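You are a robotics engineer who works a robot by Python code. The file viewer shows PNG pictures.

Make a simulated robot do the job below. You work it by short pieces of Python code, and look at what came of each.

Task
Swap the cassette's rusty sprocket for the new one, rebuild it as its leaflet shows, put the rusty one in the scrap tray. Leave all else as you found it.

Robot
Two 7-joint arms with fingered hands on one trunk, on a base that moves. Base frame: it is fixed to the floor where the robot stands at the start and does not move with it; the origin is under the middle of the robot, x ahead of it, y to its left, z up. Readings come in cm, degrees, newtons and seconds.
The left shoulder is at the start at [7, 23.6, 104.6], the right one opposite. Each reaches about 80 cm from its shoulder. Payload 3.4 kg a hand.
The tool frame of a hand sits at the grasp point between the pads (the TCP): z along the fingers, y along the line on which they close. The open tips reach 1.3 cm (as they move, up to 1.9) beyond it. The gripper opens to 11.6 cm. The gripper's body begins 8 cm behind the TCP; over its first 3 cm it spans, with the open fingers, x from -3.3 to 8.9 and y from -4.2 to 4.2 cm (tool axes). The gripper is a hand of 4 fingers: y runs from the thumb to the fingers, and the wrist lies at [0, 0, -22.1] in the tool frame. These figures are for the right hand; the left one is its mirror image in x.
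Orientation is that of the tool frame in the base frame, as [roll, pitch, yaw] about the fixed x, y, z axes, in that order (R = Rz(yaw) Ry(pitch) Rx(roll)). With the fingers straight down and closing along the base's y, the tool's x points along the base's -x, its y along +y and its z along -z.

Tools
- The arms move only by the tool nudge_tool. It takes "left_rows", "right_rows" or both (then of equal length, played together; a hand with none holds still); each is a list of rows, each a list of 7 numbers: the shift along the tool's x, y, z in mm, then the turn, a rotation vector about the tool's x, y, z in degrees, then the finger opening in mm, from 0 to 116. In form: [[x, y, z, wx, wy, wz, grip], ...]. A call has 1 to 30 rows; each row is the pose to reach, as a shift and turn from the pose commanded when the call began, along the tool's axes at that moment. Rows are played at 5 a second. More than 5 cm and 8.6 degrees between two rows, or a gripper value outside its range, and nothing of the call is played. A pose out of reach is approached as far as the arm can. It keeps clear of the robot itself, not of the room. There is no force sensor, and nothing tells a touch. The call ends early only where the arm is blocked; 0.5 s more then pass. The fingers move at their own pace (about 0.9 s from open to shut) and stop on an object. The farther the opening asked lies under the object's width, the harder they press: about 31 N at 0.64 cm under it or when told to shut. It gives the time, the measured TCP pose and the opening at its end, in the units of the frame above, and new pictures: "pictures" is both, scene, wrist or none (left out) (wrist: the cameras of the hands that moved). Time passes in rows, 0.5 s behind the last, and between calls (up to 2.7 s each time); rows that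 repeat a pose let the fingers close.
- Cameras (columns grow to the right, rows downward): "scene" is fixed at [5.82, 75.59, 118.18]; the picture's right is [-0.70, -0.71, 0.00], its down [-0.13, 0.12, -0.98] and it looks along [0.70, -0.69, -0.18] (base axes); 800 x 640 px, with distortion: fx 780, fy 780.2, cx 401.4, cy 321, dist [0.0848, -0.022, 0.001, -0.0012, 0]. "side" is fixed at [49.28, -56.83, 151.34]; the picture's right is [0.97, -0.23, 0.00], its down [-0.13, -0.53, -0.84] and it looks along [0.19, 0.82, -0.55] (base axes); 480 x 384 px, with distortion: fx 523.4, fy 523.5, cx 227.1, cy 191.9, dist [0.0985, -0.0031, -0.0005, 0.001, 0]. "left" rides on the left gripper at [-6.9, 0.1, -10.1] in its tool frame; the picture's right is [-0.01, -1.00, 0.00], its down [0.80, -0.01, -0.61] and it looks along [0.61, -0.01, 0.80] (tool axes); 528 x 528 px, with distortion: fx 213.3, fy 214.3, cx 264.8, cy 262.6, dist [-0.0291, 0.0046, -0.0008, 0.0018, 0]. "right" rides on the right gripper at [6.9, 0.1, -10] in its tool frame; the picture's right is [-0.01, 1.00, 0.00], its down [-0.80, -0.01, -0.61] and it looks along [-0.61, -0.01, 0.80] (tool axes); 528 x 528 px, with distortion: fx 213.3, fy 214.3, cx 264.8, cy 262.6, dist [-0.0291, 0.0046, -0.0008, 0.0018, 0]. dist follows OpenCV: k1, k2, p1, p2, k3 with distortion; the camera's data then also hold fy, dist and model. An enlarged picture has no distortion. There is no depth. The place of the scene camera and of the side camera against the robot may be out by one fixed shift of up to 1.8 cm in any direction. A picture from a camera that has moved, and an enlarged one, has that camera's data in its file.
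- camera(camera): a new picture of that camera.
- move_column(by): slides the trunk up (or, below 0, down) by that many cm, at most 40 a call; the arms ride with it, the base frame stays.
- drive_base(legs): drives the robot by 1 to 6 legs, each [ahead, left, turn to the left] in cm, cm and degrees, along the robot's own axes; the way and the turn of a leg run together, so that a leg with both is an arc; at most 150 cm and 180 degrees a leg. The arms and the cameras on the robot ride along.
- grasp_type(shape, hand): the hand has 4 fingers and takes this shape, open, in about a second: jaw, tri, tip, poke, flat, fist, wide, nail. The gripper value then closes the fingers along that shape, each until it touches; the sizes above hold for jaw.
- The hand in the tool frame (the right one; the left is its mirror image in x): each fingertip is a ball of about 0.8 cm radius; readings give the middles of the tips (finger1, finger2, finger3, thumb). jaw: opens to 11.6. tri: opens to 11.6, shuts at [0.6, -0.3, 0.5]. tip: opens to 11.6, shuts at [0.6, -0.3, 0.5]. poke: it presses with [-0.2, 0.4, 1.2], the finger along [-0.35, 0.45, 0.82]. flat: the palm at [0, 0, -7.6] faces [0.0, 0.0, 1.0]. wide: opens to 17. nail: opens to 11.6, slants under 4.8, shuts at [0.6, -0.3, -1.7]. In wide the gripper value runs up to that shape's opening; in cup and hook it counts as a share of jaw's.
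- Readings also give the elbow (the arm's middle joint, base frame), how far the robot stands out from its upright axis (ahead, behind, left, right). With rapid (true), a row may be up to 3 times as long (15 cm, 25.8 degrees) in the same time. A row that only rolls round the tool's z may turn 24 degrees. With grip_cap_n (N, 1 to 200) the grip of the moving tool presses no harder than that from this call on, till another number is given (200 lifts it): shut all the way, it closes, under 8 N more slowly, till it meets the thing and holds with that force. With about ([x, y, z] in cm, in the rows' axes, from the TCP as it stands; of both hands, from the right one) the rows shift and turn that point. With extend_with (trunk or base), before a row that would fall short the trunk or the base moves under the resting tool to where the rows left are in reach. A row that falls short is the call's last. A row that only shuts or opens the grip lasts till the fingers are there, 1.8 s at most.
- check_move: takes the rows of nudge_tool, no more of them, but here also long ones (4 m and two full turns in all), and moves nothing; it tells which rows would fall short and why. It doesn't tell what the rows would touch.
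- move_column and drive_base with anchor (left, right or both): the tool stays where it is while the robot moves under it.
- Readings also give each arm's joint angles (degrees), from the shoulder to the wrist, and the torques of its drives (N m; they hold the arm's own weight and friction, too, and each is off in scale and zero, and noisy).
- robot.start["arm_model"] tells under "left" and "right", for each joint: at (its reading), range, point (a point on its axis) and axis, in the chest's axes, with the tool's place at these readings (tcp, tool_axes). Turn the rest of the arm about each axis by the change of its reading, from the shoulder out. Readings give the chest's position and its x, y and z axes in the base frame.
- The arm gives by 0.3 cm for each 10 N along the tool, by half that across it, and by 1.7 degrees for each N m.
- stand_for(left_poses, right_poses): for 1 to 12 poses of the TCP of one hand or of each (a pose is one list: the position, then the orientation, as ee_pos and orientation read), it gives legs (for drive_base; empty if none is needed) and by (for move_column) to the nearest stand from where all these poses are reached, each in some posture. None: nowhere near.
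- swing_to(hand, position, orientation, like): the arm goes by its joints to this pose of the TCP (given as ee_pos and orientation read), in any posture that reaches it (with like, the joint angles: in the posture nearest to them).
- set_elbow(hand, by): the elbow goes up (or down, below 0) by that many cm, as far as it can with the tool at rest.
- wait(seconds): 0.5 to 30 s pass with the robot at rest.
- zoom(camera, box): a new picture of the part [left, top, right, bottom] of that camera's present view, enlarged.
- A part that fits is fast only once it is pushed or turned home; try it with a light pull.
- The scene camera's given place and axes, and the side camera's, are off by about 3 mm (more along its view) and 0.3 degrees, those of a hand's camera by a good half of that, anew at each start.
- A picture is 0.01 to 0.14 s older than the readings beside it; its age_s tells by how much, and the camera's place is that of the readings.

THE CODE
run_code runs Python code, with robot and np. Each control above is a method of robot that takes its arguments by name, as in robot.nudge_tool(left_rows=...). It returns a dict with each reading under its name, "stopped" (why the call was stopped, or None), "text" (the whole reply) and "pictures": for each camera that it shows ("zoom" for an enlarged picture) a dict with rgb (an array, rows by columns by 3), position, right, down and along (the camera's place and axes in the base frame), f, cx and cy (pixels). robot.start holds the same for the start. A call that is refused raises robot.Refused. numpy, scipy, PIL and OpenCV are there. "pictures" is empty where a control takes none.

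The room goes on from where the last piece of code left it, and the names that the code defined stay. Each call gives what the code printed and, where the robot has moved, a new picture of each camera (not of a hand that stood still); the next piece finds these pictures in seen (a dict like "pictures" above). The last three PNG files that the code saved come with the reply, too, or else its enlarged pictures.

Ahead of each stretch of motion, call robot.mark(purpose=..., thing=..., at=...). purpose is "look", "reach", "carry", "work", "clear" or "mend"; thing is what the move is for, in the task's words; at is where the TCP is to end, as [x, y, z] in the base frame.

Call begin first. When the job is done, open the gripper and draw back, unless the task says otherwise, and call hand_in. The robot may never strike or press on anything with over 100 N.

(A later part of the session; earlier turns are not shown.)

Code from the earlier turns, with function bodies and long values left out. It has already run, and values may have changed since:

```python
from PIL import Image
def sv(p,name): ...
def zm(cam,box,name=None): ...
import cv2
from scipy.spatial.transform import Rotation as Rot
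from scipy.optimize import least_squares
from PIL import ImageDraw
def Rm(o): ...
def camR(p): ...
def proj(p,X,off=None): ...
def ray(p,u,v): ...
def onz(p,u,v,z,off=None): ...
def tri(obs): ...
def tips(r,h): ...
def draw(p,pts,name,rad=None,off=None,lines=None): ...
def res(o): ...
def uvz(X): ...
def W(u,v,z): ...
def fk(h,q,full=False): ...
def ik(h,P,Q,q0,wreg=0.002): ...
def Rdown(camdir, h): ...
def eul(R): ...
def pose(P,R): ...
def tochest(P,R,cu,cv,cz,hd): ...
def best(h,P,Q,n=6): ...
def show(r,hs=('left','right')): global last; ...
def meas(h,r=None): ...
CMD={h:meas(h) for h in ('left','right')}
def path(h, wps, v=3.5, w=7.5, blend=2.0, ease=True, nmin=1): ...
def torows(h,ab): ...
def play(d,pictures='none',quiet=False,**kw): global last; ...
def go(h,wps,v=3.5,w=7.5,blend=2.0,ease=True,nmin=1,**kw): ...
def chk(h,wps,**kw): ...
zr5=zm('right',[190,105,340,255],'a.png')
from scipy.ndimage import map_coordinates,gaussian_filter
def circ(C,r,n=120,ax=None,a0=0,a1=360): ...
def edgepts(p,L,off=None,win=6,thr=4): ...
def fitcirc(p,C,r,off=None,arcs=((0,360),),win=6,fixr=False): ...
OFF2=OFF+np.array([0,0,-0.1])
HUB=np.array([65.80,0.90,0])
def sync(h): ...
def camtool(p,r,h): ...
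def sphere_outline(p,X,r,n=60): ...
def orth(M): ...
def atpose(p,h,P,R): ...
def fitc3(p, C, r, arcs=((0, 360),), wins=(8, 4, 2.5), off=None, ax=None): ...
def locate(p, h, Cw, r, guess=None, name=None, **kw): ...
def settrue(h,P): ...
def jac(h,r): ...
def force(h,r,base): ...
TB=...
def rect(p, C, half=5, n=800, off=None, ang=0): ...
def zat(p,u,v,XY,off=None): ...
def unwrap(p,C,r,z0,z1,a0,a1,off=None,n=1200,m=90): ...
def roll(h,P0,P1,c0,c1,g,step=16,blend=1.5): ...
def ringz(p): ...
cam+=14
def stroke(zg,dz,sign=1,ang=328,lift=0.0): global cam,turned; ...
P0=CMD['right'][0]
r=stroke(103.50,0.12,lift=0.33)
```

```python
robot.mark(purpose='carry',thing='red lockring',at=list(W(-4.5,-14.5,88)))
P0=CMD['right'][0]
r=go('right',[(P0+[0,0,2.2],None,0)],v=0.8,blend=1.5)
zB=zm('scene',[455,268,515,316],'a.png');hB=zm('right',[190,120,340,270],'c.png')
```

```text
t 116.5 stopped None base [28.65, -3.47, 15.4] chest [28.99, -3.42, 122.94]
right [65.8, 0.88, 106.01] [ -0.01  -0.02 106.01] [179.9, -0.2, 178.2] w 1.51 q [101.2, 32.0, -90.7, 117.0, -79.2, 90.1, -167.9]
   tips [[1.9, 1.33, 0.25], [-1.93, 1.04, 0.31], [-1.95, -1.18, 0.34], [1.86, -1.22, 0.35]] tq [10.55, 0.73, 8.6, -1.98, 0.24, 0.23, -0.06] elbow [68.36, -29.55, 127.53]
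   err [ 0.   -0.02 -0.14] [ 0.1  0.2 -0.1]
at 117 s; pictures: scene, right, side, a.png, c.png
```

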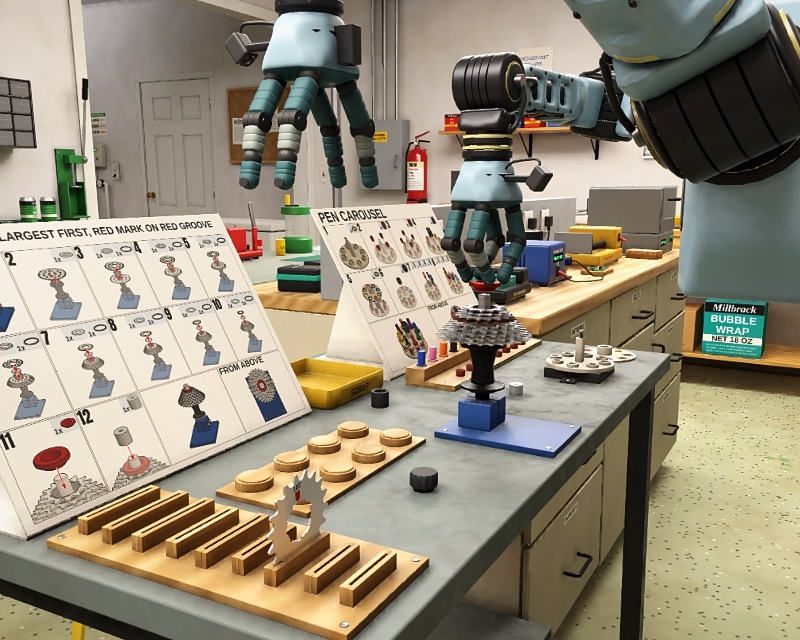

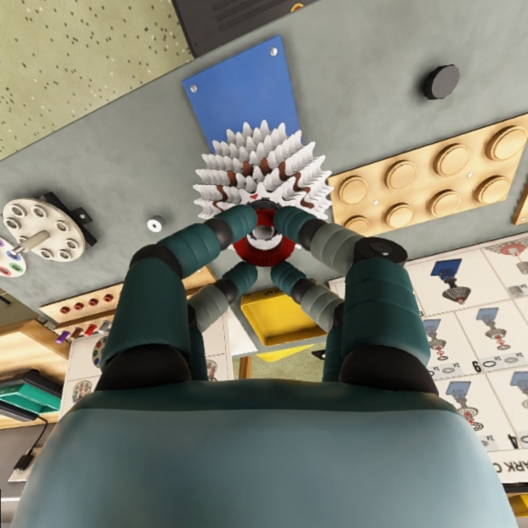

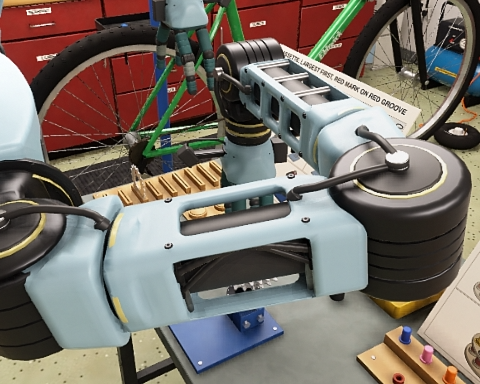

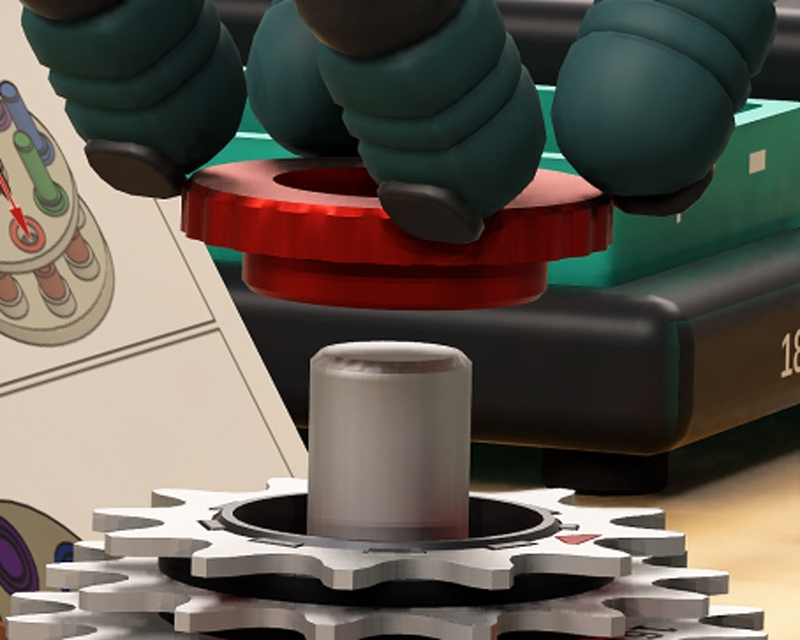

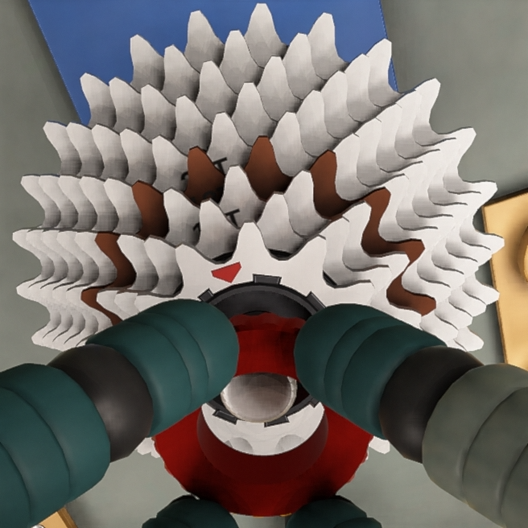

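```python
RING0=W(-4.5,-14.5,0)
R1=Rdown(cam-100,'right');R2=Rdown(cam-190,'right');R3=Rdown(330,'right')
P0=CMD['right'][0]
r=go('right',[(W(-2,-7,106.5),R1,0),(RING0+[0,0,101],R2,0),(RING0+[0,0,91],R3,0),(RING0+[0,0,88.2],R3,0,0.35)],v=2.8,w=19)
zB=zm('scene',[510,375,590,439],'a.png');hB=zm('right',[190,160,340,310],'c.png')
```

```text
Traceback (most recent call last):
  File "code62", line 5, in <module>
    r=go('right',[(W(-2,-7,106.5),R1,0),(RING0+[0,0,101],R2,0),(RING0+[0,0,91],R3,0),(RING0+[0,0,88.2],R3,0,0.35)],v=2.8,w=19)
  File "code16", line 47, in go
    def go(h,wps,v=3.5,w=7.5,blend=2.0,ease=True,nmin=1,**kw): return play({h:path(h,wps,v,w,blend,ease,nmin)},**kw)
                                                                      ~~~~^^^^^^^^^^^^^^^^^^^^^^^^^^^^^^^^^^^^^^^^^^
  File "code16", line 36, in play
    r=robot.nudge_tool(**{h+'_rows':torows(h,a[i:i+step]) for h,a in d.items()},pictures=pictures,**kw)
Refused: row 2 steps farther than a row can; nothing moved
at 117 s; pictures: scene, side
```

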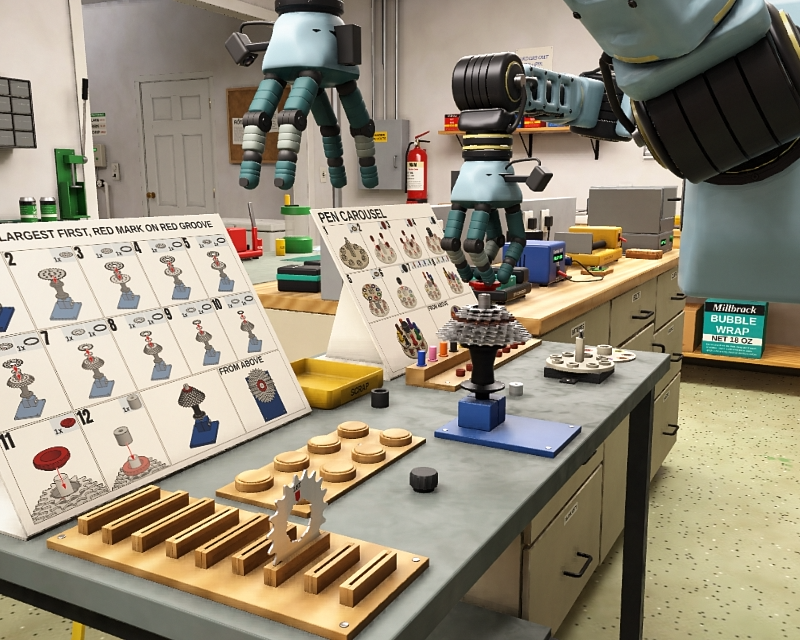

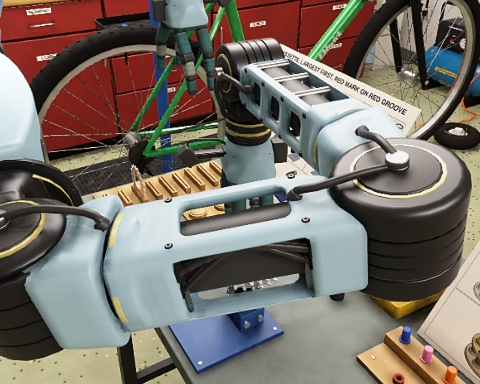

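```python
r=go('right',[(W(-2,-7,106.5),Rdown(cam-45,'right'),0),(RING0+[0,0,102.5],Rdown(cam-100,'right'),0),(RING0+[0,0,90.5],Rdown(cam-165,'right'),0),(RING0+[0,0,88.2],Rdown(cam-175,'right'),0,0.35)],v=2.8,w=8.4)
cam=(cam-175)%360;print(cam)
zB=zm('scene',[510,375,590,439],'a.png');hB=zm('right',[190,160,340,310],'c.png')
```

```text
t 122.3 stopped None base [28.65, -3.47, 15.4] chest [28.94, -3.54, 122.93]
right [65.48, -14.31, 88.02] [ -4.37 -14.57  88.02] [-179.9, 0.2, 3.2] w 1.61 q [84.2, 63.2, -111.6, 132.7, -110.6, 72.5, -4.7]
   tips [[1.92, 1.16, 0.23], [-1.89, 0.99, 0.22], [-1.91, -1.34, 0.31], [1.99, -1.16, 0.33]] tq [7.6, -0.06, 7.19, 0.12, 0.06, 0.05, -0.19] elbow [61.82, -43.08, 120.41]
   err [ 0.14 -0.03 -0.18] [ 0.1  0.2 -0.1]
3.2999999999999545
at 122 s; pictures: scene, right, side, a.png, c.png
```

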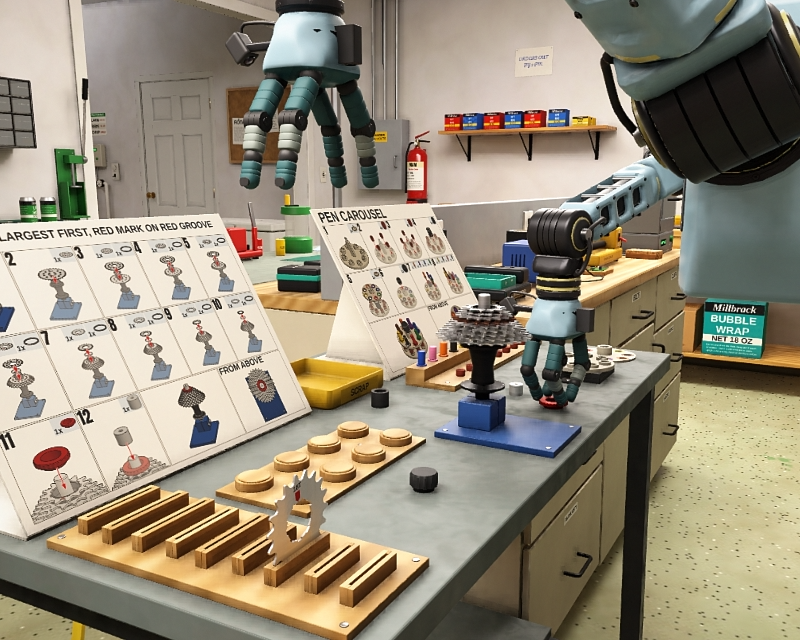

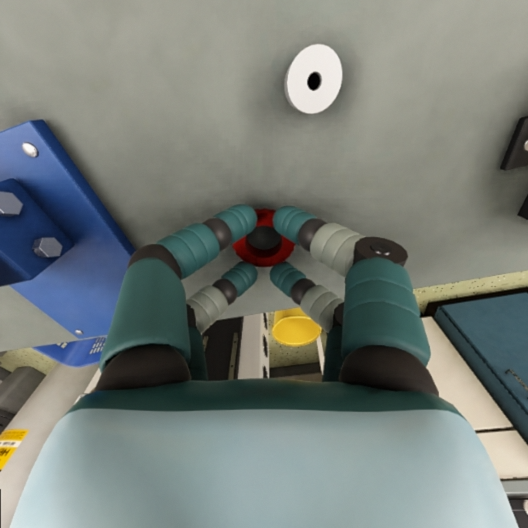

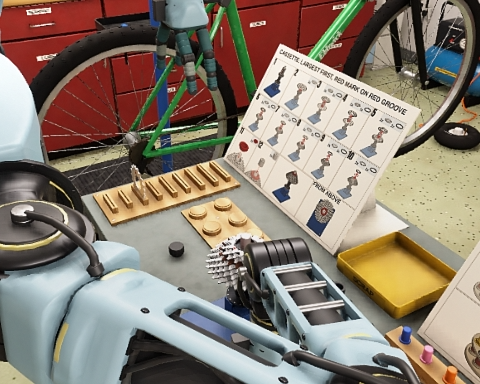

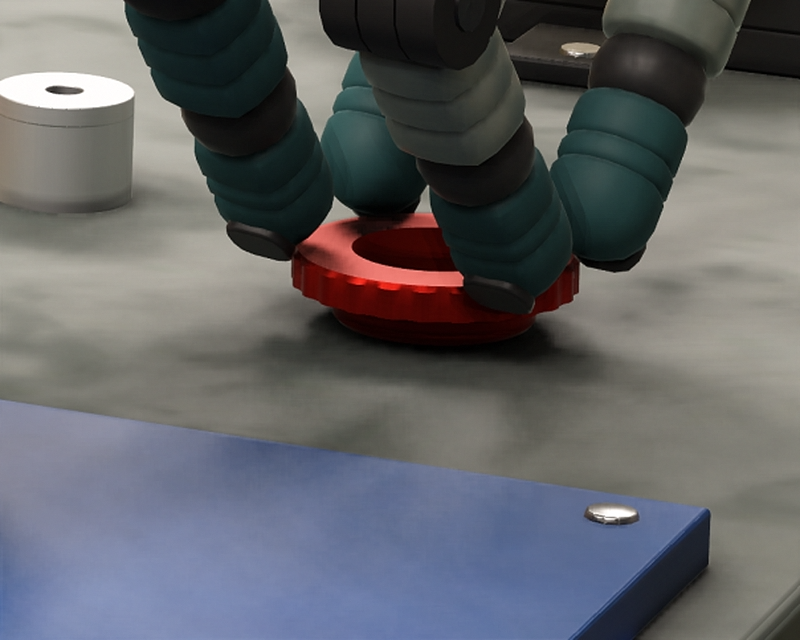

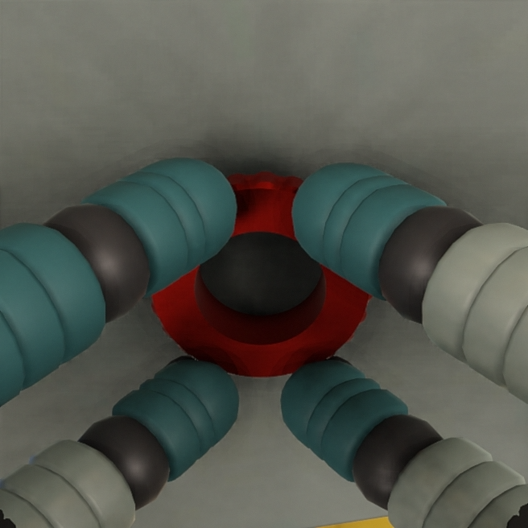

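```python
zsA=zm('scene',[450,285,520,341],'b.png')
def prof(N,tip=0.32,rs=0.40,tw=0.10,n=10):
    # one pitch of outline, tooth at angle 0
    Rp=1.27/2/np.sin(np.pi/N);h=np.pi/N;c=Rp*np.array([np.cos(h),np.sin(h)]);T=np.array([Rp+tip,tw])
    d=T-c;D=np.linalg.norm(d);at=np.arctan2(d[1],d[0])-np.arccos(rs/D)
    a_root=h-np.pi
    arc=[c+rs*np.array([np.cos(a),np.sin(a)]) for a in np.linspace(at,a_root,n)]
    half=[np.array([Rp+tip,0]),T]+[T+(arc[0]-T)*s for s in (.25,.5,.75)]+arc
    half=np.array(half);M=np.array([[np.cos(2*h),np.sin(2*h)],[np.sin(2*h),-np.cos(2*h)]])
    return np.vstack([half,(half@M.T)[::-1][1:-1]])
def outline(N,mark,**k):
    p=prof(N,**k);out=[]
    for i in range(N):
        a=np.radians(mark+90)+2*np.pi*i/N;out.append(p@np.array([[np.cos(a),np.sin(a)],[-np.sin(a),np.cos(a)]]))
    o=np.vstack(out);return np.c_[np.vstack([o,o[:1]]),np.zeros(len(o)+1)]
ZT={12+2*i:101.79-0.435*i for i in range(9)}
MARK=195.7
draw(zsA,None,'b.png',off=OFF2,lines=[outline(N,MARK)+W(0,0,ZT[N]) for N in (12,14,16,18,20,22)])
im=Image.fromarray(rect(zr5,W(0,0,ZT[18]),4.5,1000));d=ImageDraw.Draw(im)
o=outline(18,MARK);d.line([(500+x*111,500-y*111) for x,y,_ in o],fill=(0,255,0));im.save('a.png')
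```

```text
at 122 s; pictures: b.png, a.png
```

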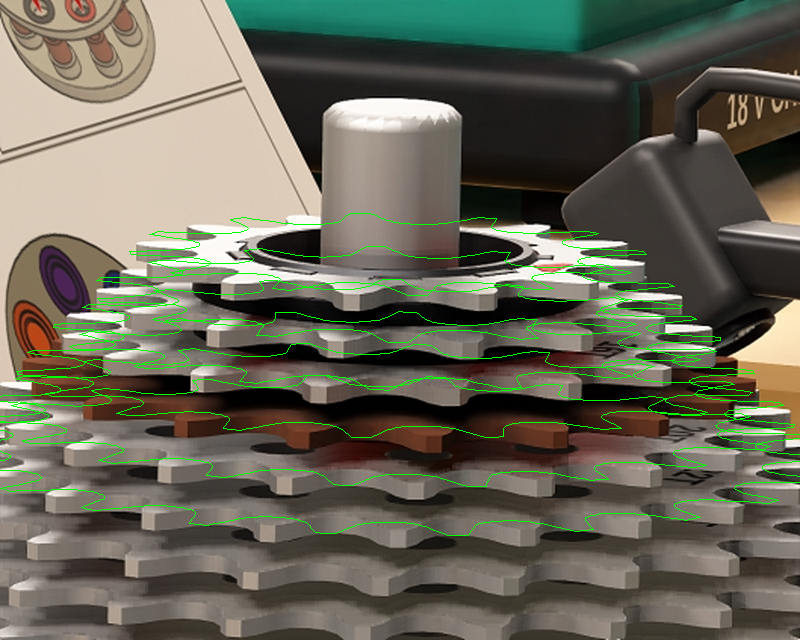

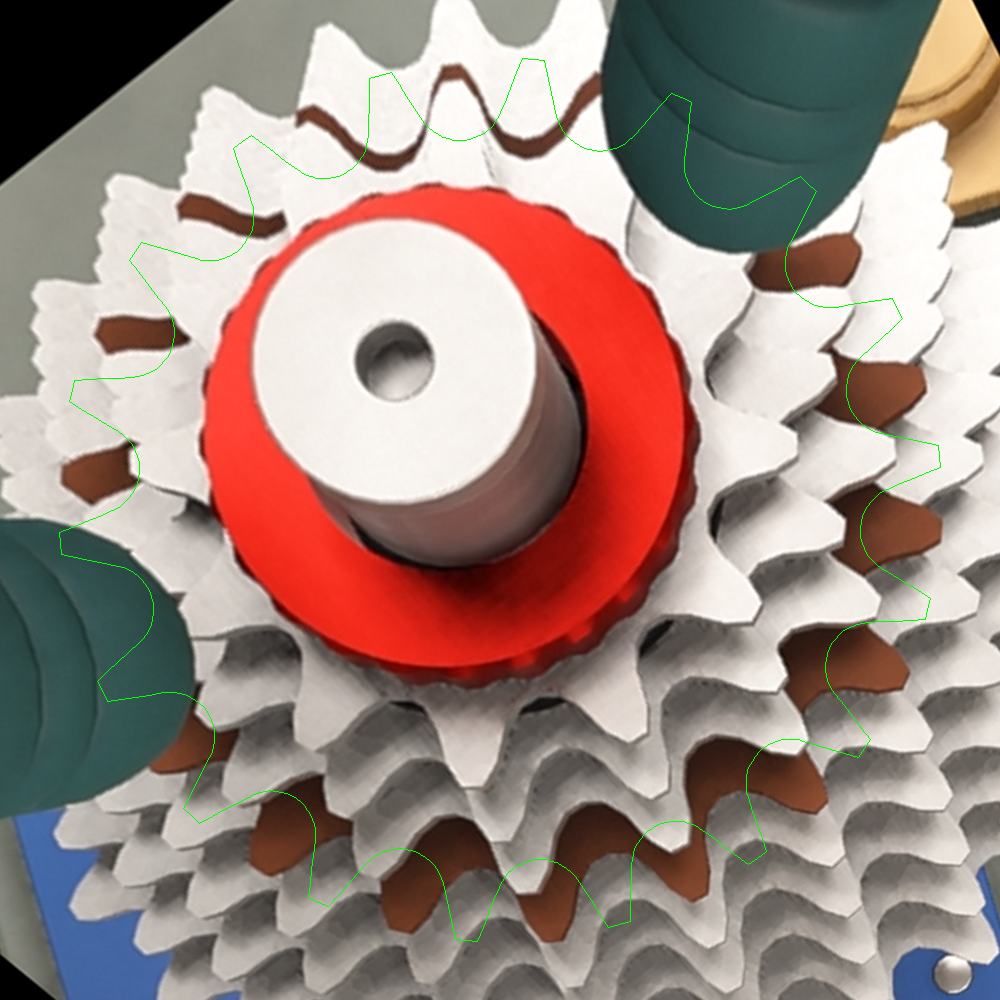

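```python
def prof(N,tip=0.31,rs=0.395,tw=0.09,n=7):
    Rp=1.27/2/np.sin(np.pi/N);h=np.pi/N;c=Rp*np.array([np.cos(h),np.sin(h)])
    arc=[c+rs*np.array([np.cos(a),np.sin(a)]) for a in np.linspace(h-np.pi+np.radians(58),h-np.pi,n)]
    T=np.array([Rp+tip,tw]);mid=np.array([Rp+0.10,0.205])
    half=np.array([[Rp+tip,0],T,(T+mid)/2,mid,(mid+arc[0])/2]+arc);M=np.array([[np.cos(2*h),np.sin(2*h)],[np.sin(2*h),-np.cos(2*h)]])
    return np.vstack([half,(half@M.T)[::-1][1:-1]])
def outline(N,mark,**k):
    p=prof(N,**k);out=[]
    for i in range(N):
        a=np.radians(mark+90)+2*np.pi*(i+.5)/N;out.append(p@np.array([[np.cos(a),np.sin(a)],[-np.sin(a),np.cos(a)]]))
    o=np.vstack(out);return np.c_[np.vstack([o,o[:1]]),np.zeros(len(o)+1)]
draw(zsA,None,'b.png',off=OFF2,lines=[outline(N,MARK)+W(0,0,ZT[N]) for N in (12,16,20,24)])
im=Image.fromarray(rect(zr5,W(0,0,ZT[18]),4.5,1000));d=ImageDraw.Draw(im)
o=outline(18,MARK);d.line([(500+x*111,500-y*111) for x,y,_ in o],fill=(0,255,0));im.save('a.png')
def dense(o,k=4): return np.vstack([o[:-1]+(o[1:]-o[:-1])*s/k for s in range(k)])
OL={N:dense(outline(N,MARK)) for N in ZT}
def touch(N,cam,sx,sy,zc):
    # y at which a ball closing along tool y first touches sprocket N; and the contact normal
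    R=Rdown(cam,'right');o=OL[N]@R;dz=max(zc-ZT[N],ZT[N]-0.18-zc,0)
    if dz>=0.8: return 0,None
    r2=0.64-dz*dz;dx=o[:,0]*sx-1.9;ok=dx*dx<r2;y=np.where(ok,o[:,1]*sy+np.sqrt(np.maximum(r2-dx*dx,0)),0);k=y.argmax()
    return y[k],np.array([-dx[k],y[k]-o[k,1]*sy,dz])/0.8
def score(N,cam):
    for h in np.arange(0,0.6,0.02):
        zc=ZT[N]+h;ok=True;ns=[]
        for sx in (1,-1):
            y,n=touch(N,cam,sx,1,zc);ns.append((round(y,2),n.round(2)))
            if y<touch(N+2,cam,sx,1,zc)[0]+0.04: ok=False
        if ok: return round(h,2),ns,[round(touch(N,cam,sx,1,zc)[0]-touch(N-2,cam,sx,1,zc)[0],2) for sx in (1,-1)] if N>12 else None
for c in np.arange(270,372,2.5): print(c,score(16,c))
```

```text
270.0 (np.float64(0.36), [(np.float64(3.83), array([0.41, 0.8 , 0.45])), (np.float64(3.45), array([0.88, 0.15, 0.45]))], [np.float64(0.61), np.float64(0.04)])
272.5 (np.float64(0.34), [(np.float64(3.85), array([0.43, 0.8 , 0.43])), (np.float64(3.76), array([0.71, 0.57, 0.43]))], [np.float64(0.53), np.float64(0.42)])
275.0 (np.float64(0.32), [(np.float64(3.82), array([0.6 , 0.69, 0.4 ])), (np.float64(3.85), array([0.53, 0.75, 0.4 ]))], [np.float64(0.43), np.float64(0.59)])
277.5 (np.float64(0.36), [(np.float64(3.67), array([0.79, 0.43, 0.45])), (np.float64(3.83), array([0.38, 0.81, 0.45]))], [np.float64(0.22), np.float64(0.69)])
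280.0 (np.float64(0.36), [(np.float64(3.46), array([-0.33,  0.83,  0.45])), (np.float64(3.84), array([0.38, 0.81, 0.45]))], [np.float64(-0.02), np.float64(0.57)])
282.5 (np.float64(0.34), [(np.float64(3.61), array([-0.21,  0.88,  0.43])), (np.float64(3.82), array([0.21, 0.88, 0.43]))], [np.float64(0.13), np.float64(0.41)])
285.0 (np.float64(0.26), [(np.float64(3.75), array([-0.05,  0.94,  0.33])), (np.float64(3.79), array([0.04, 0.94, 0.33]))], [np.float64(0.27), np.float64(0.32)])
287.5 (np.float64(0.3), [(np.float64(3.81), array([0.11, 0.92, 0.37])), (np.float64(3.69), array([-0.12,  0.92,  0.37]))], [np.float64(0.36), np.float64(0.21)])
290.0 (np.float64(0.36), [(np.float64(3.83), array([0.28, 0.85, 0.45])), (np.float64(3.54), array([-0.28,  0.85,  0.45]))], [np.float64(0.46), np.float64(0.06)])
292.5 (np.float64(0.38), [(np.float64(3.82), array([0.41, 0.78, 0.47])), (np.float64(3.4), array([0.87, 0.15, 0.47]))], [np.float64(0.73), np.float64(-0.07)])
295.0 (np.float64(0.34), [(np.float64(3.85), array([0.43, 0.8 , 0.43])), (np.float64(3.76), array([0.71, 0.57, 0.43]))], [np.float64(0.65), np.float64(0.33)])
297.5 (np.float64(0.32), [(np.float64(3.82), array([0.6 , 0.69, 0.4 ])), (np.float64(3.85), array([0.53, 0.75, 0.4 ]))], [np.float64(0.53), np.float64(0.48)])
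300.0 (np.float64(0.36), [(np.float64(3.67), array([0.79, 0.43, 0.45])), (np.float64(3.83), array([0.38, 0.81, 0.45]))], [np.float64(0.3), np.float64(0.56)])
302.5 (np.float64(0.34), [(np.float64(3.47), array([-0.33,  0.84,  0.43])), (np.float64(3.85), array([0.38, 0.82, 0.43]))], [np.float64(0.04), np.float64(0.67)])
305.0 (np.float64(0.26), [(np.float64(3.64), array([-0.21,  0.92,  0.33])), (np.float64(3.85), array([0.21, 0.92, 0.33]))], [np.float64(0.17), np.float64(0.68)])
307.5 (np.float64(0.3), [(np.float64(3.73), array([-0.05,  0.93,  0.37])), (np.float64(3.78), array([0.04, 0.93, 0.37]))], [np.float64(0.25), np.float64(0.4)])
310.0 (np.float64(0.36), [(np.float64(3.78), array([0.11, 0.89, 0.45])), (np.float64(3.66), array([-0.12,  0.88,  0.45]))], [np.float64(0.3), np.float64(0.2)])
312.5 (np.float64(0.38), [(np.float64(3.82), array([0.28, 0.83, 0.47])), (np.float64(3.53), array([-0.28,  0.83,  0.47]))], [np.float64(0.35), np.float64(0.05)])
315.0 (np.float64(0.38), [(np.float64(3.82), array([0.41, 0.78, 0.47])), (np.float64(3.4), array([0.87, 0.15, 0.47]))], [np.float64(0.43), np.float64(-0.08)])
317.5 (np.float64(0.32), [(np.float64(3.86), array([0.43, 0.81, 0.4 ])), (np.float64(3.77), array([0.71, 0.59, 0.4 ]))], [np.float64(0.64), np.float64(0.3)])
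320.0 (np.float64(0.32), [(np.float64(3.82), array([0.6 , 0.69, 0.4 ])), (np.float64(3.85), array([0.53, 0.75, 0.4 ]))], [np.float64(0.66), np.float64(0.4)])
322.5 (np.float64(0.34), [(np.float64(3.69), array([0.79, 0.45, 0.43])), (np.float64(3.85), array([0.4 , 0.81, 0.43]))], [np.float64(0.43), np.float64(0.46)])
325.0 (np.float64(0.28), [(np.float64(3.5), array([-0.33,  0.87,  0.35])), (np.float64(3.87), array([0.38, 0.86, 0.35]))], [np.float64(0.15), np.float64(0.57)])
327.5 (np.float64(0.28), [(np.float64(3.63), array([-0.21,  0.91,  0.35])), (np.float64(3.85), array([0.21, 0.91, 0.35]))], [np.float64(0.21), np.float64(0.64)])
330.0 (np.float64(0.34), [(np.float64(3.71), array([-0.05,  0.9 ,  0.43])), (np.float64(3.76), array([0.04, 0.9 , 0.43]))], [np.float64(0.25), np.float64(0.67)])
332.5 (np.float64(0.36), [(np.float64(3.78), array([0.11, 0.89, 0.45])), (np.float64(3.66), array([-0.12,  0.88,  0.45]))], [np.float64(0.3), np.float64(0.32)])
335.0 (np.float64(0.38), [(np.float64(3.82), array([0.28, 0.83, 0.47])), (np.float64(3.53), array([-0.28,  0.83,  0.47]))], [np.float64(0.34), np.float64(0.09)])
337.5 (np.float64(0.38), [(np.float64(3.82), array([0.41, 0.78, 0.47])), (np.float64(3.4), array([0.87, 0.15, 0.47]))], [np.float64(0.35), np.float64(-0.08)])
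340.0 (np.float64(0.32), [(np.float64(3.86), array([0.43, 0.81, 0.4 ])), (np.float64(3.77), array([0.71, 0.59, 0.4 ]))], [np.float64(0.43), np.float64(0.3)])
342.5 (np.float64(0.32), [(np.float64(3.82), array([0.6 , 0.69, 0.4 ])), (np.float64(3.85), array([0.53, 0.75, 0.4 ]))], [np.float64(0.53), np.float64(0.37)])
345.0 (np.float64(0.26), [(np.float64(3.75), array([0.79, 0.53, 0.33])), (np.float64(3.88), array([0.4 , 0.86, 0.33]))], [np.float64(0.63), np.float64(0.43)])
347.5 (np.float64(0.28), [(np.float64(3.5), array([-0.33,  0.87,  0.35])), (np.float64(3.87), array([0.38, 0.86, 0.35]))], [np.float64(0.26), np.float64(0.47)])
350.0 (np.float64(0.32), [(np.float64(3.62), array([-0.21,  0.89,  0.4 ])), (np.float64(3.83), array([0.21, 0.89, 0.4 ]))], [np.float64(0.29), np.float64(0.5)])
352.5 (np.float64(0.34), [(np.float64(3.71), array([-0.05,  0.9 ,  0.43])), (np.float64(3.76), array([0.04, 0.9 , 0.43]))], [np.float64(0.31), np.float64(0.52)])
355.0 (np.float64(0.36), [(np.float64(3.78), array([0.11, 0.89, 0.45])), (np.float64(3.66), array([-0.12,  0.88,  0.45]))], [np.float64(0.33), np.float64(0.54)])
357.5 (np.float64(0.36), [(np.float64(3.83), array([0.28, 0.85, 0.45])), (np.float64(3.54), array([-0.28,  0.85,  0.45]))], [np.float64(0.35), np.float64(0.25)])
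360.0 (np.float64(0.32), [(np.float64(3.86), array([0.41, 0.82, 0.4 ])), (np.float64(3.55), array([0.89, 0.23, 0.4 ]))], [np.float64(0.38), np.float64(0.12)])
362.5 (np.float64(0.3), [(np.float64(3.87), array([0.43, 0.82, 0.37])), (np.float64(3.79), array([0.71, 0.6 , 0.37]))], [np.float64(0.39), np.float64(0.32)])
365.0 (np.float64(0.24), [(np.float64(3.86), array([0.6 , 0.74, 0.3 ])), (np.float64(3.88), array([0.53, 0.8 , 0.3 ]))], [np.float64(0.42), np.float64(0.4)])
367.5 (np.float64(0.28), [(np.float64(3.74), array([0.79, 0.51, 0.35])), (np.float64(3.87), array([0.4 , 0.85, 0.35]))], [np.float64(0.4), np.float64(0.39)])
370.0 (np.float64(0.32), [(np.float64(3.48), array([-0.33,  0.85,  0.4 ])), (np.float64(3.86), array([0.38, 0.83, 0.4 ]))], [np.float64(0.39), np.float64(0.39)])
at 122 s; pictures: b.png, a.png
```

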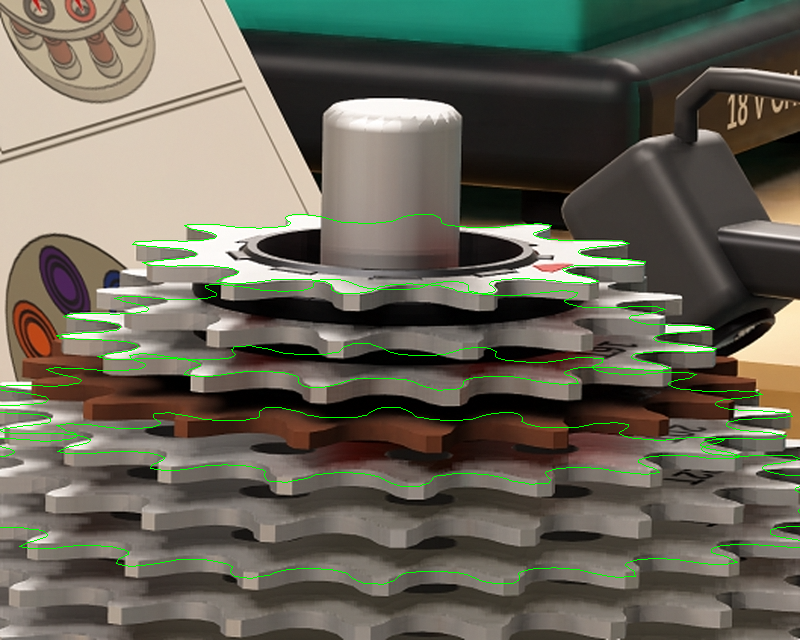

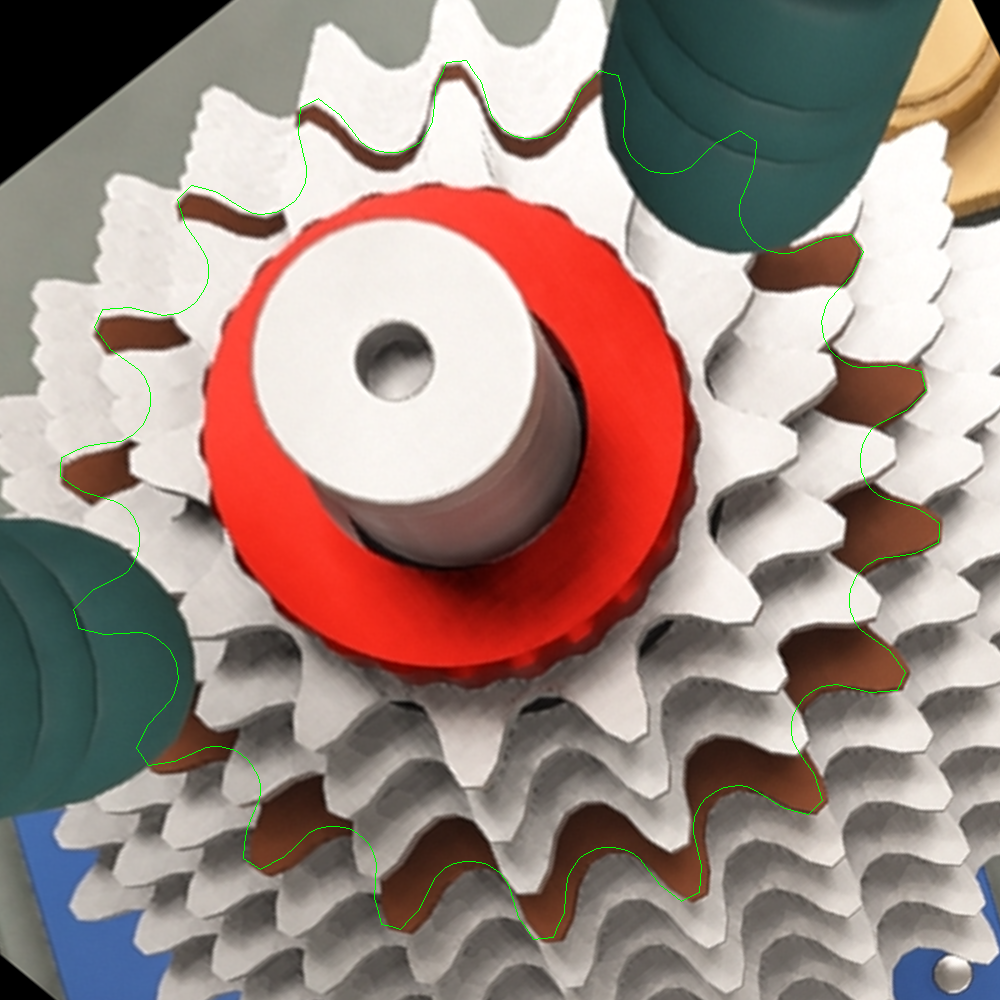

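```python
robot.mark(purpose='clear',thing='red lockring',at=list(RING0+[0,0,96]))
ringgrip=(CMD['right'][0].copy(),CMD['right'][1].copy())
r=go('right',[(None,None,34)],ease=False,quiet=True)
hRing=zm('right',[190,160,340,310],'b.png')
RS=Rdown(285.7,'right')
robot.mark(purpose='reach',thing='upper three sprockets with their spacers',at=list(W(0,0,101.7)))
r=go('right',[(RING0+[0,0,93],Rdown(cam-8,'right'),45),(W(-4,-13,104.5),Rdown(cam-42,'right'),66),(W(-0.5,-2,106.3),RS,69),(W(0,0,104.0),RS,69,0.5)],v=3.0,w=8.4)
zB=zm('scene',[440,262,530,334],'a.png');hB=zm('right',[180,130,350,300],'c.png')
```

```text
t 126.9 stopped None base [28.65, -3.47, 15.4] chest [28.94, -3.37, 123.13]
right [66.03, 0.86, 103.94] [  0.21  -0.1  103.94] [179.9, 0.1, -74.2] w 6.79 q [100.9, 32.0, -94.9, 117.5, -81.5, 86.4, 84.5]
   tips [[1.92, 4.3, 0.45], [-1.91, 4.17, 0.55], [-1.91, -4.23, 0.51], [1.92, -4.22, 0.37]] tq [10.21, 0.79, 8.55, -1.77, 0.08, 0.16, -0.15] elbow [68.25, -29.8, 127.19]
   err [ 0.23 -0.04 -0.06] [0.1 0.1 0.1]
at 127 s; pictures: scene, right, side, b.png, a.png, c.png
```

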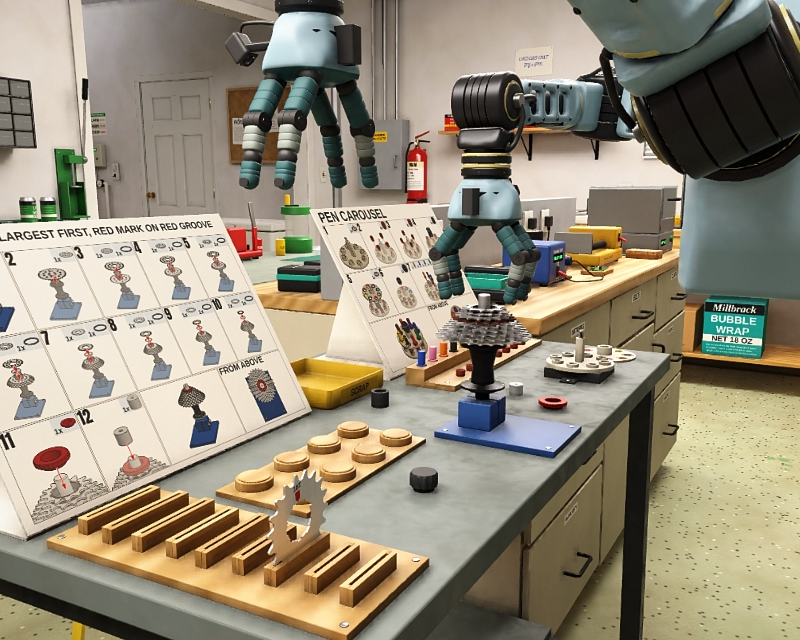

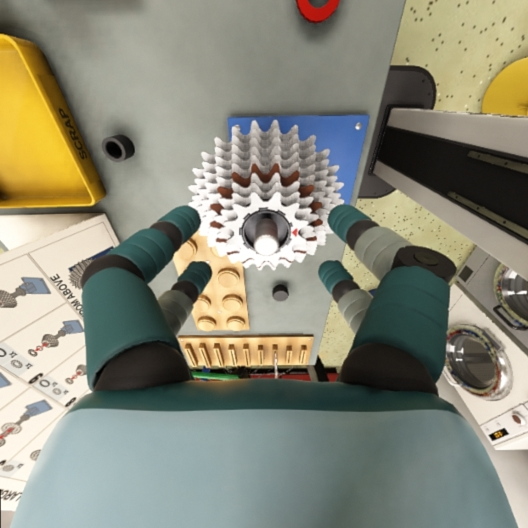

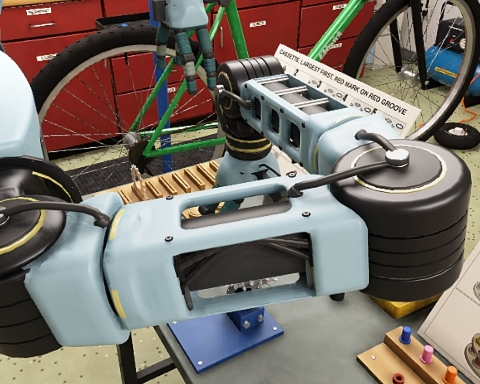

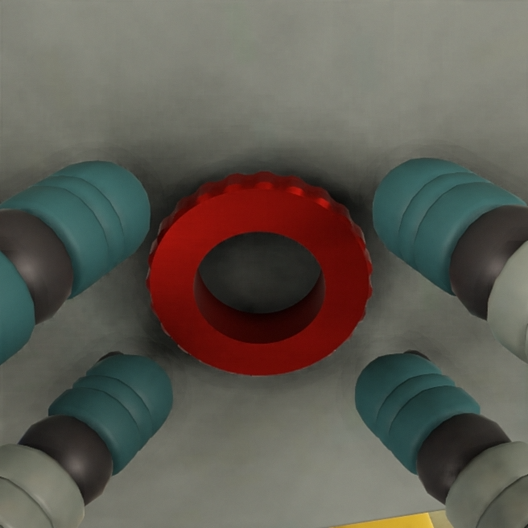

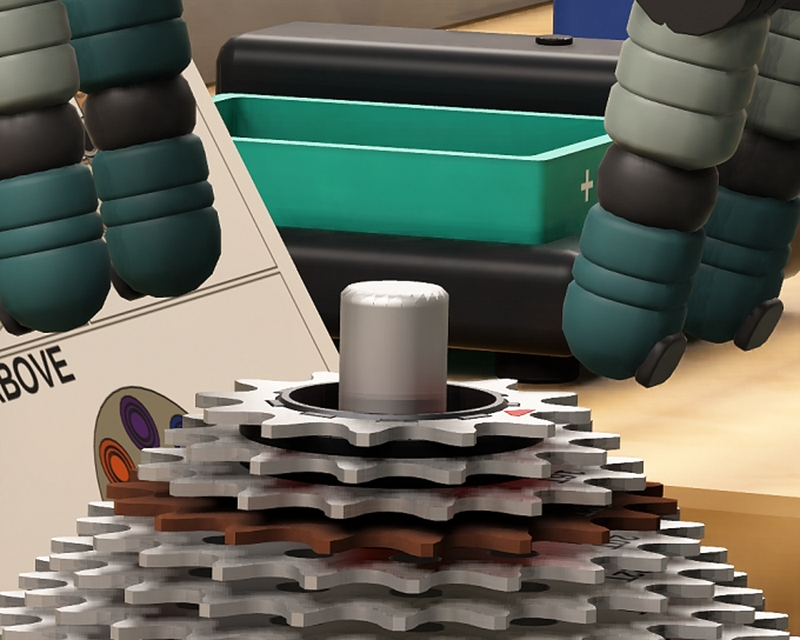

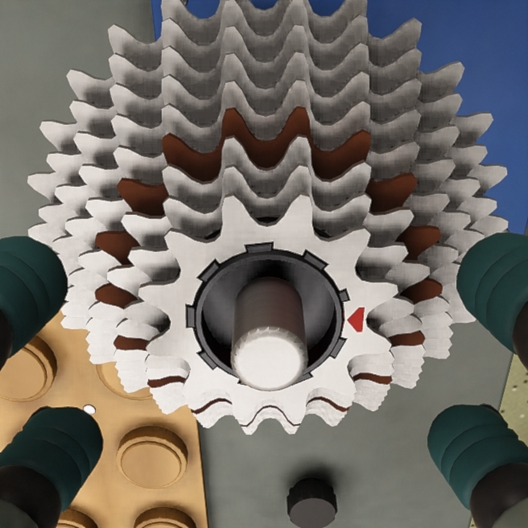

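```python
hS=zm('right',[232,198,302,268],'a.png');Image.open('a.png').resize((1056,1056),Image.LANCZOS).save('a.png')
from matplotlib.path import Path as MPath
```

```text
Traceback (most recent call last):
  File "code67", line 3, in <module>
    from matplotlib.path import Path as MPath
ModuleNotFoundError: No module named 'matplotlib'
at 127 s; pictures: a.png
```

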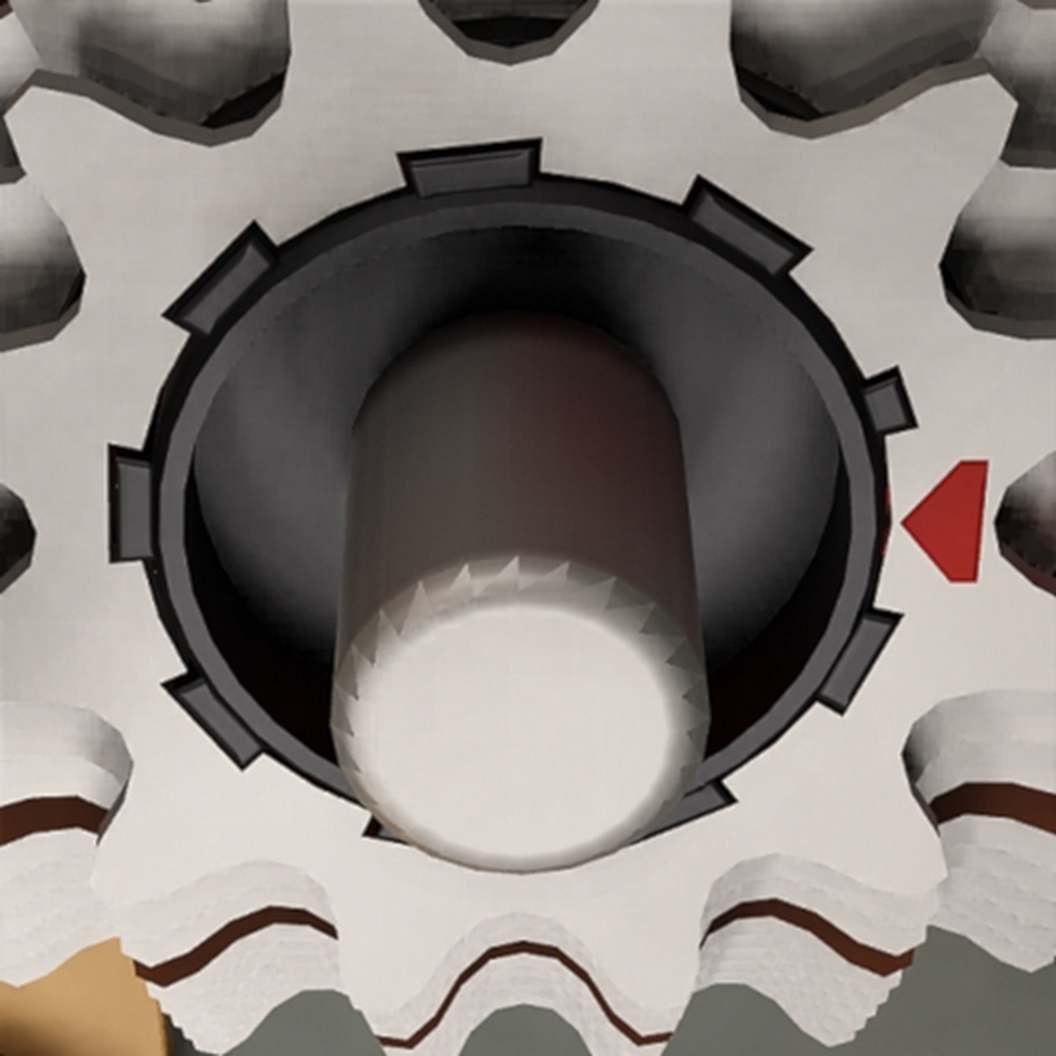

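```python
def rfun(N):
    p=prof(N);a=np.arctan2(p[:,1],p[:,0]);return a,np.hypot(p[:,0],p[:,1])
RF={N:rfun(N) for N in ZT}
def inside(N,xy,mark,pad=0.03):
    a=(np.arctan2(xy[:,1],xy[:,0])-np.radians(mark+90)-np.pi/N)%(2*np.pi/N)
    return np.hypot(xy[:,0],xy[:,1])<np.interp(a,*RF[N])+pad
def tealmask(p):
    a=p['rgb'].astype(int);m=((a[...,1]-a[...,0]>14)&(a[...,2]-a[...,0]>12)&(abs(a[...,1]-a[...,2])<25)).astype(np.uint8)
    m=cv2.morphologyEx(m,cv2.MORPH_OPEN,np.ones((3,3)));return cv2.dilate(m,np.ones((13,13)))>0
def search(im,uv,nrm,win):
    s=np.arange(-win,win+.01,0.25);xy=uv[:,None,:]+s[None,:,None]*nrm[:,None,:]
    v=np.stack([map_coordinates(im[...,c],[xy[...,1],xy[...,0]],order=1,mode='nearest') for c in range(3)],-1)
    g=np.linalg.norm(v[:,4:]-v[:,:-4],axis=2);wt=np.exp(-0.5*(s[2:-2]/win)**2);k=(g*wt).argmax(1)
    ok=(g[np.arange(len(g)),k]>5)&(k>0)&(k<g.shape[1]-1)
    return xy[np.arange(len(g)),k+2],ok
def fitmodel(p,pts,tan,vis,x0=None,free=(0,1,2,5),wins=(9,6,4,3,2,2),C0=None,off=None,name=None,mask=None):
    # pts: model points (world) ; returns shift and turn (about C0) of the model that fits the picture
    im=gaussian_filter(p['rgb'].astype(float),(0.7,0.7,0));tm=tealmask(p) if mask is None else mask;x=np.zeros(6) if x0 is None else np.array(x0,float)
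    H,Wd=tm.shape;free=list(free)
    def tf(x,X): return (X-C0)@Rot.from_rotvec(x[3:],degrees=True).as_matrix().T+C0+x[:3]
    for w_ in wins:
        uv=proj(p,tf(x,pts),off);t=proj(p,tf(x,pts+0.01*tan),off)-uv;t/=np.linalg.norm(t,axis=1)[:,None];nr=np.stack([t[:,1],-t[:,0]],1)
        ok=vis&(uv[:,0]>5)&(uv[:,1]>5)&(uv[:,0]<Wd-5)&(uv[:,1]<H-5)
        ok[ok]&=~tm[uv[ok,1].astype(int),uv[ok,0].astype(int)]
        E,g=search(im,uv[ok],nr[ok],w_);X=pts[ok][g];E=E[g];n_=nr[ok][g]
        def f(y):
            z=x.copy();z[free]=y;return ((proj(p,tf(z,X),off)-E)*n_).sum(1)
        s=least_squares(f,x[free],loss='cauchy',f_scale=max(w_/5,0.5));x[free]=s.x
    if name:
        I=Image.fromarray(p['rgb']).resize((Wd*2,H*2),Image.LANCZOS);d=ImageDraw.Draw(I)
        for u,v in proj(p,tf(x,pts[ok]),off): d.ellipse([2*u+.5-1,2*v+.5-1,2*u+.5+1,2*v+.5+1],fill=(0,255,0))
        I.save(name)
    return x,round(float(np.median(abs(s.fun))),2),len(X)
def sprpts(N,mark,C):
    o=outline(N,mark);m=(o[1:]+o[:-1])/2;t=o[1:]-o[:-1];t/=np.linalg.norm(t,axis=1)[:,None];return m+C,t
def casmodel(cam_pos,Ns,occl=None,axle=True):
    Ps=[];Ts=[];Vs=[]
    for N in Ns:
        m,t=sprpts(N,MARK,W(0,0,ZT[N]));v=np.ones(len(m),bool)
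        for M in (occl or Ns):
            if M<N:
                for z in (ZT[M],ZT[M]-0.18):
                    q=m+(cam_pos-m)*((z-m[:,2])/(cam_pos[2]-m[:,2]))[:,None];v&=~inside(M,(q-HUB)[:,:2],MARK)
        for z,rr in ((101.85,1.8),(101.3,1.8),(102.4,.8),(102.9,.8),(103.35,.8)):
            if z>ZT[N]+0.1:
                q=m+(cam_pos-m)*((z-m[:,2])/(cam_pos[2]-m[:,2]))[:,None];v&=np.hypot(*(q-HUB)[:,:2].T)>rr
        Ps.append(m);Ts.append(t);Vs.append(v)
    return np.vstack(Ps),np.vstack(Ts),np.concatenate(Vs)
def handpose(p,h,Ns,free=(0,1,2,3,4,5),name=None,x0=None,wins=(9,6,4,3,2,2),P=None,mask=None,extra=None):
    P0,R=CMD[h];P=P0 if P is None else P;q=atpose(p,h,P,R);pts,tan,vis=casmodel(q['position'],Ns);C0=W(0,0,ZT[Ns[0]])
    if extra is not None: vis=vis&extra(q,pts)
    x,m,n=fitmodel(q,pts,tan,vis,x0,(0,1),wins[:2],C0,mask=mask)
    x,m,n=fitmodel(q,pts,tan,vis,x,free,wins[1:],C0,name=name,mask=mask)
    Q=Rot.from_rotvec(x[3:],degrees=True).as_matrix()
    Pt=Q.T@(P-C0-x[:3])+C0;Rt=Q.T@R
    print('true',Pt,'d',Pt-P0,'rot',Rot.from_matrix(Rt@R.T).as_rotvec(degrees=True),'res',m,n)
    return Pt,Rt
ALL=list(range(12,30,2))
hB=zm('right',[180,115,350,285])
Pt,Rt=handpose(hB,'right',ALL,name='b.png');handpose(hB,'right',ALL,free=(0,1,2,5));handpose(hB,'right',[12,14,16,18],free=(0,1,2,5))
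P,R=CMD['right']
for q,t in [((170,297),(1.9,-4.25,0)),((50,332),(-1.9,-4.25,0)),((620,380),(-1.9,4.25,0))]: print(zat(zB,*q,P+R@np.array(t),OFF2))
```

```text
true [ 65.847   1.011 103.92 ] d [ 0.047  0.111 -0.08 ] rot [-0.235  0.053 -0.425] res 0.5 2086
true [ 65.843   0.996 103.917] d [ 0.043  0.096 -0.083] rot [ 0.     0.    -0.457] res 0.5 2064
true [ 65.832   1.023 103.881] d [ 0.032  0.123 -0.119] rot [ 0.     0.    -0.427] res 0.5 848
(np.float64(102.68915549312217), array([0.029, 0.025]))
(np.float64(102.68027150359113), array([0.054, 0.049]))
(np.float64(102.66423736343411), array([0.107, 0.081]))
at 127 s; pictures: b.png
```

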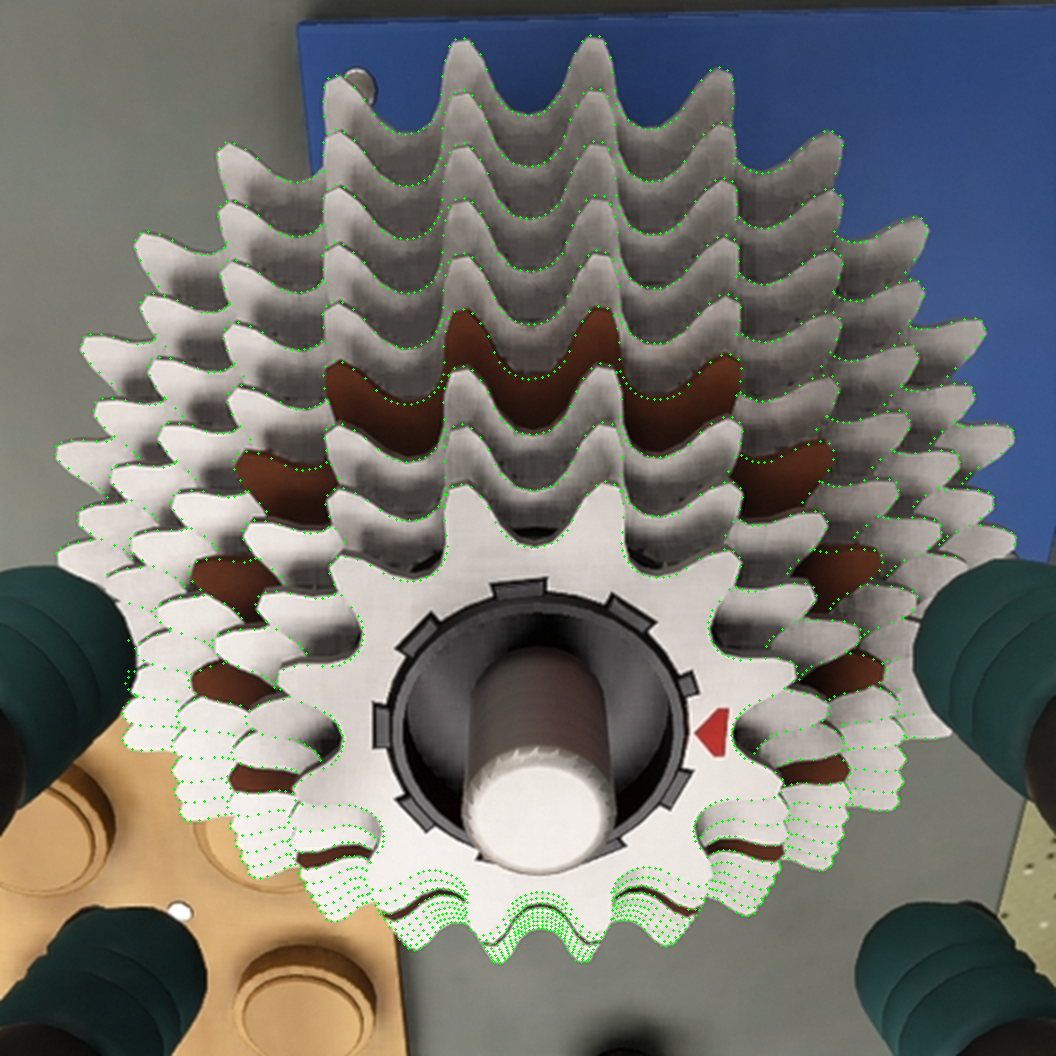

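```python
def settrue2(h,P,R=None):
    CMD[h]=(np.array(P,float),CMD[h][1] if R is None else R)
def yawed(R,deg): return Rot.from_euler('z',deg,degrees=True).as_matrix()@R
settrue2('right',[65.845,1.0,103.92],yawed(RS,-0.44))
r=go('right',[(W(0,0,102.6),RS,69),(W(0,0,101.71),RS,69,0.6)],v=0.9,blend=1.5)
hB=zm('right',[165,125,365,325]);Pt,Rt=handpose(hB,'right',ALL,free=(0,1,2,5))
zB=zm('scene',[440,275,530,347],'a.png')
```

```text
t 128.3 stopped None base [28.65, -3.47, 15.4] chest [28.95, -3.37, 123.13]
right [65.85, 0.77, 101.78] [  0.01  -0.14 101.78] [180.0, 0.4, -73.7] w 6.79 q [98.7, 32.1, -96.9, 118.3, -84.5, 84.4, 84.5]
   tips [[1.92, 4.3, 0.45], [-1.91, 4.17, 0.55], [-1.91, -4.23, 0.51], [1.92, -4.22, 0.37]] tq [9.95, -0.25, 8.35, -1.72, 0.03, 0.09, -0.1] elbow [68.34, -29.63, 126.55]
   err [ 0.05 -0.13  0.07] [0.4 0.1 0.6]
true [ 65.696   0.814 101.72 ] d [-0.104 -0.086  0.01 ] rot [0.    0.    0.024] res 0.5 1666
at 128 s; pictures: scene, right, side, a.png
```

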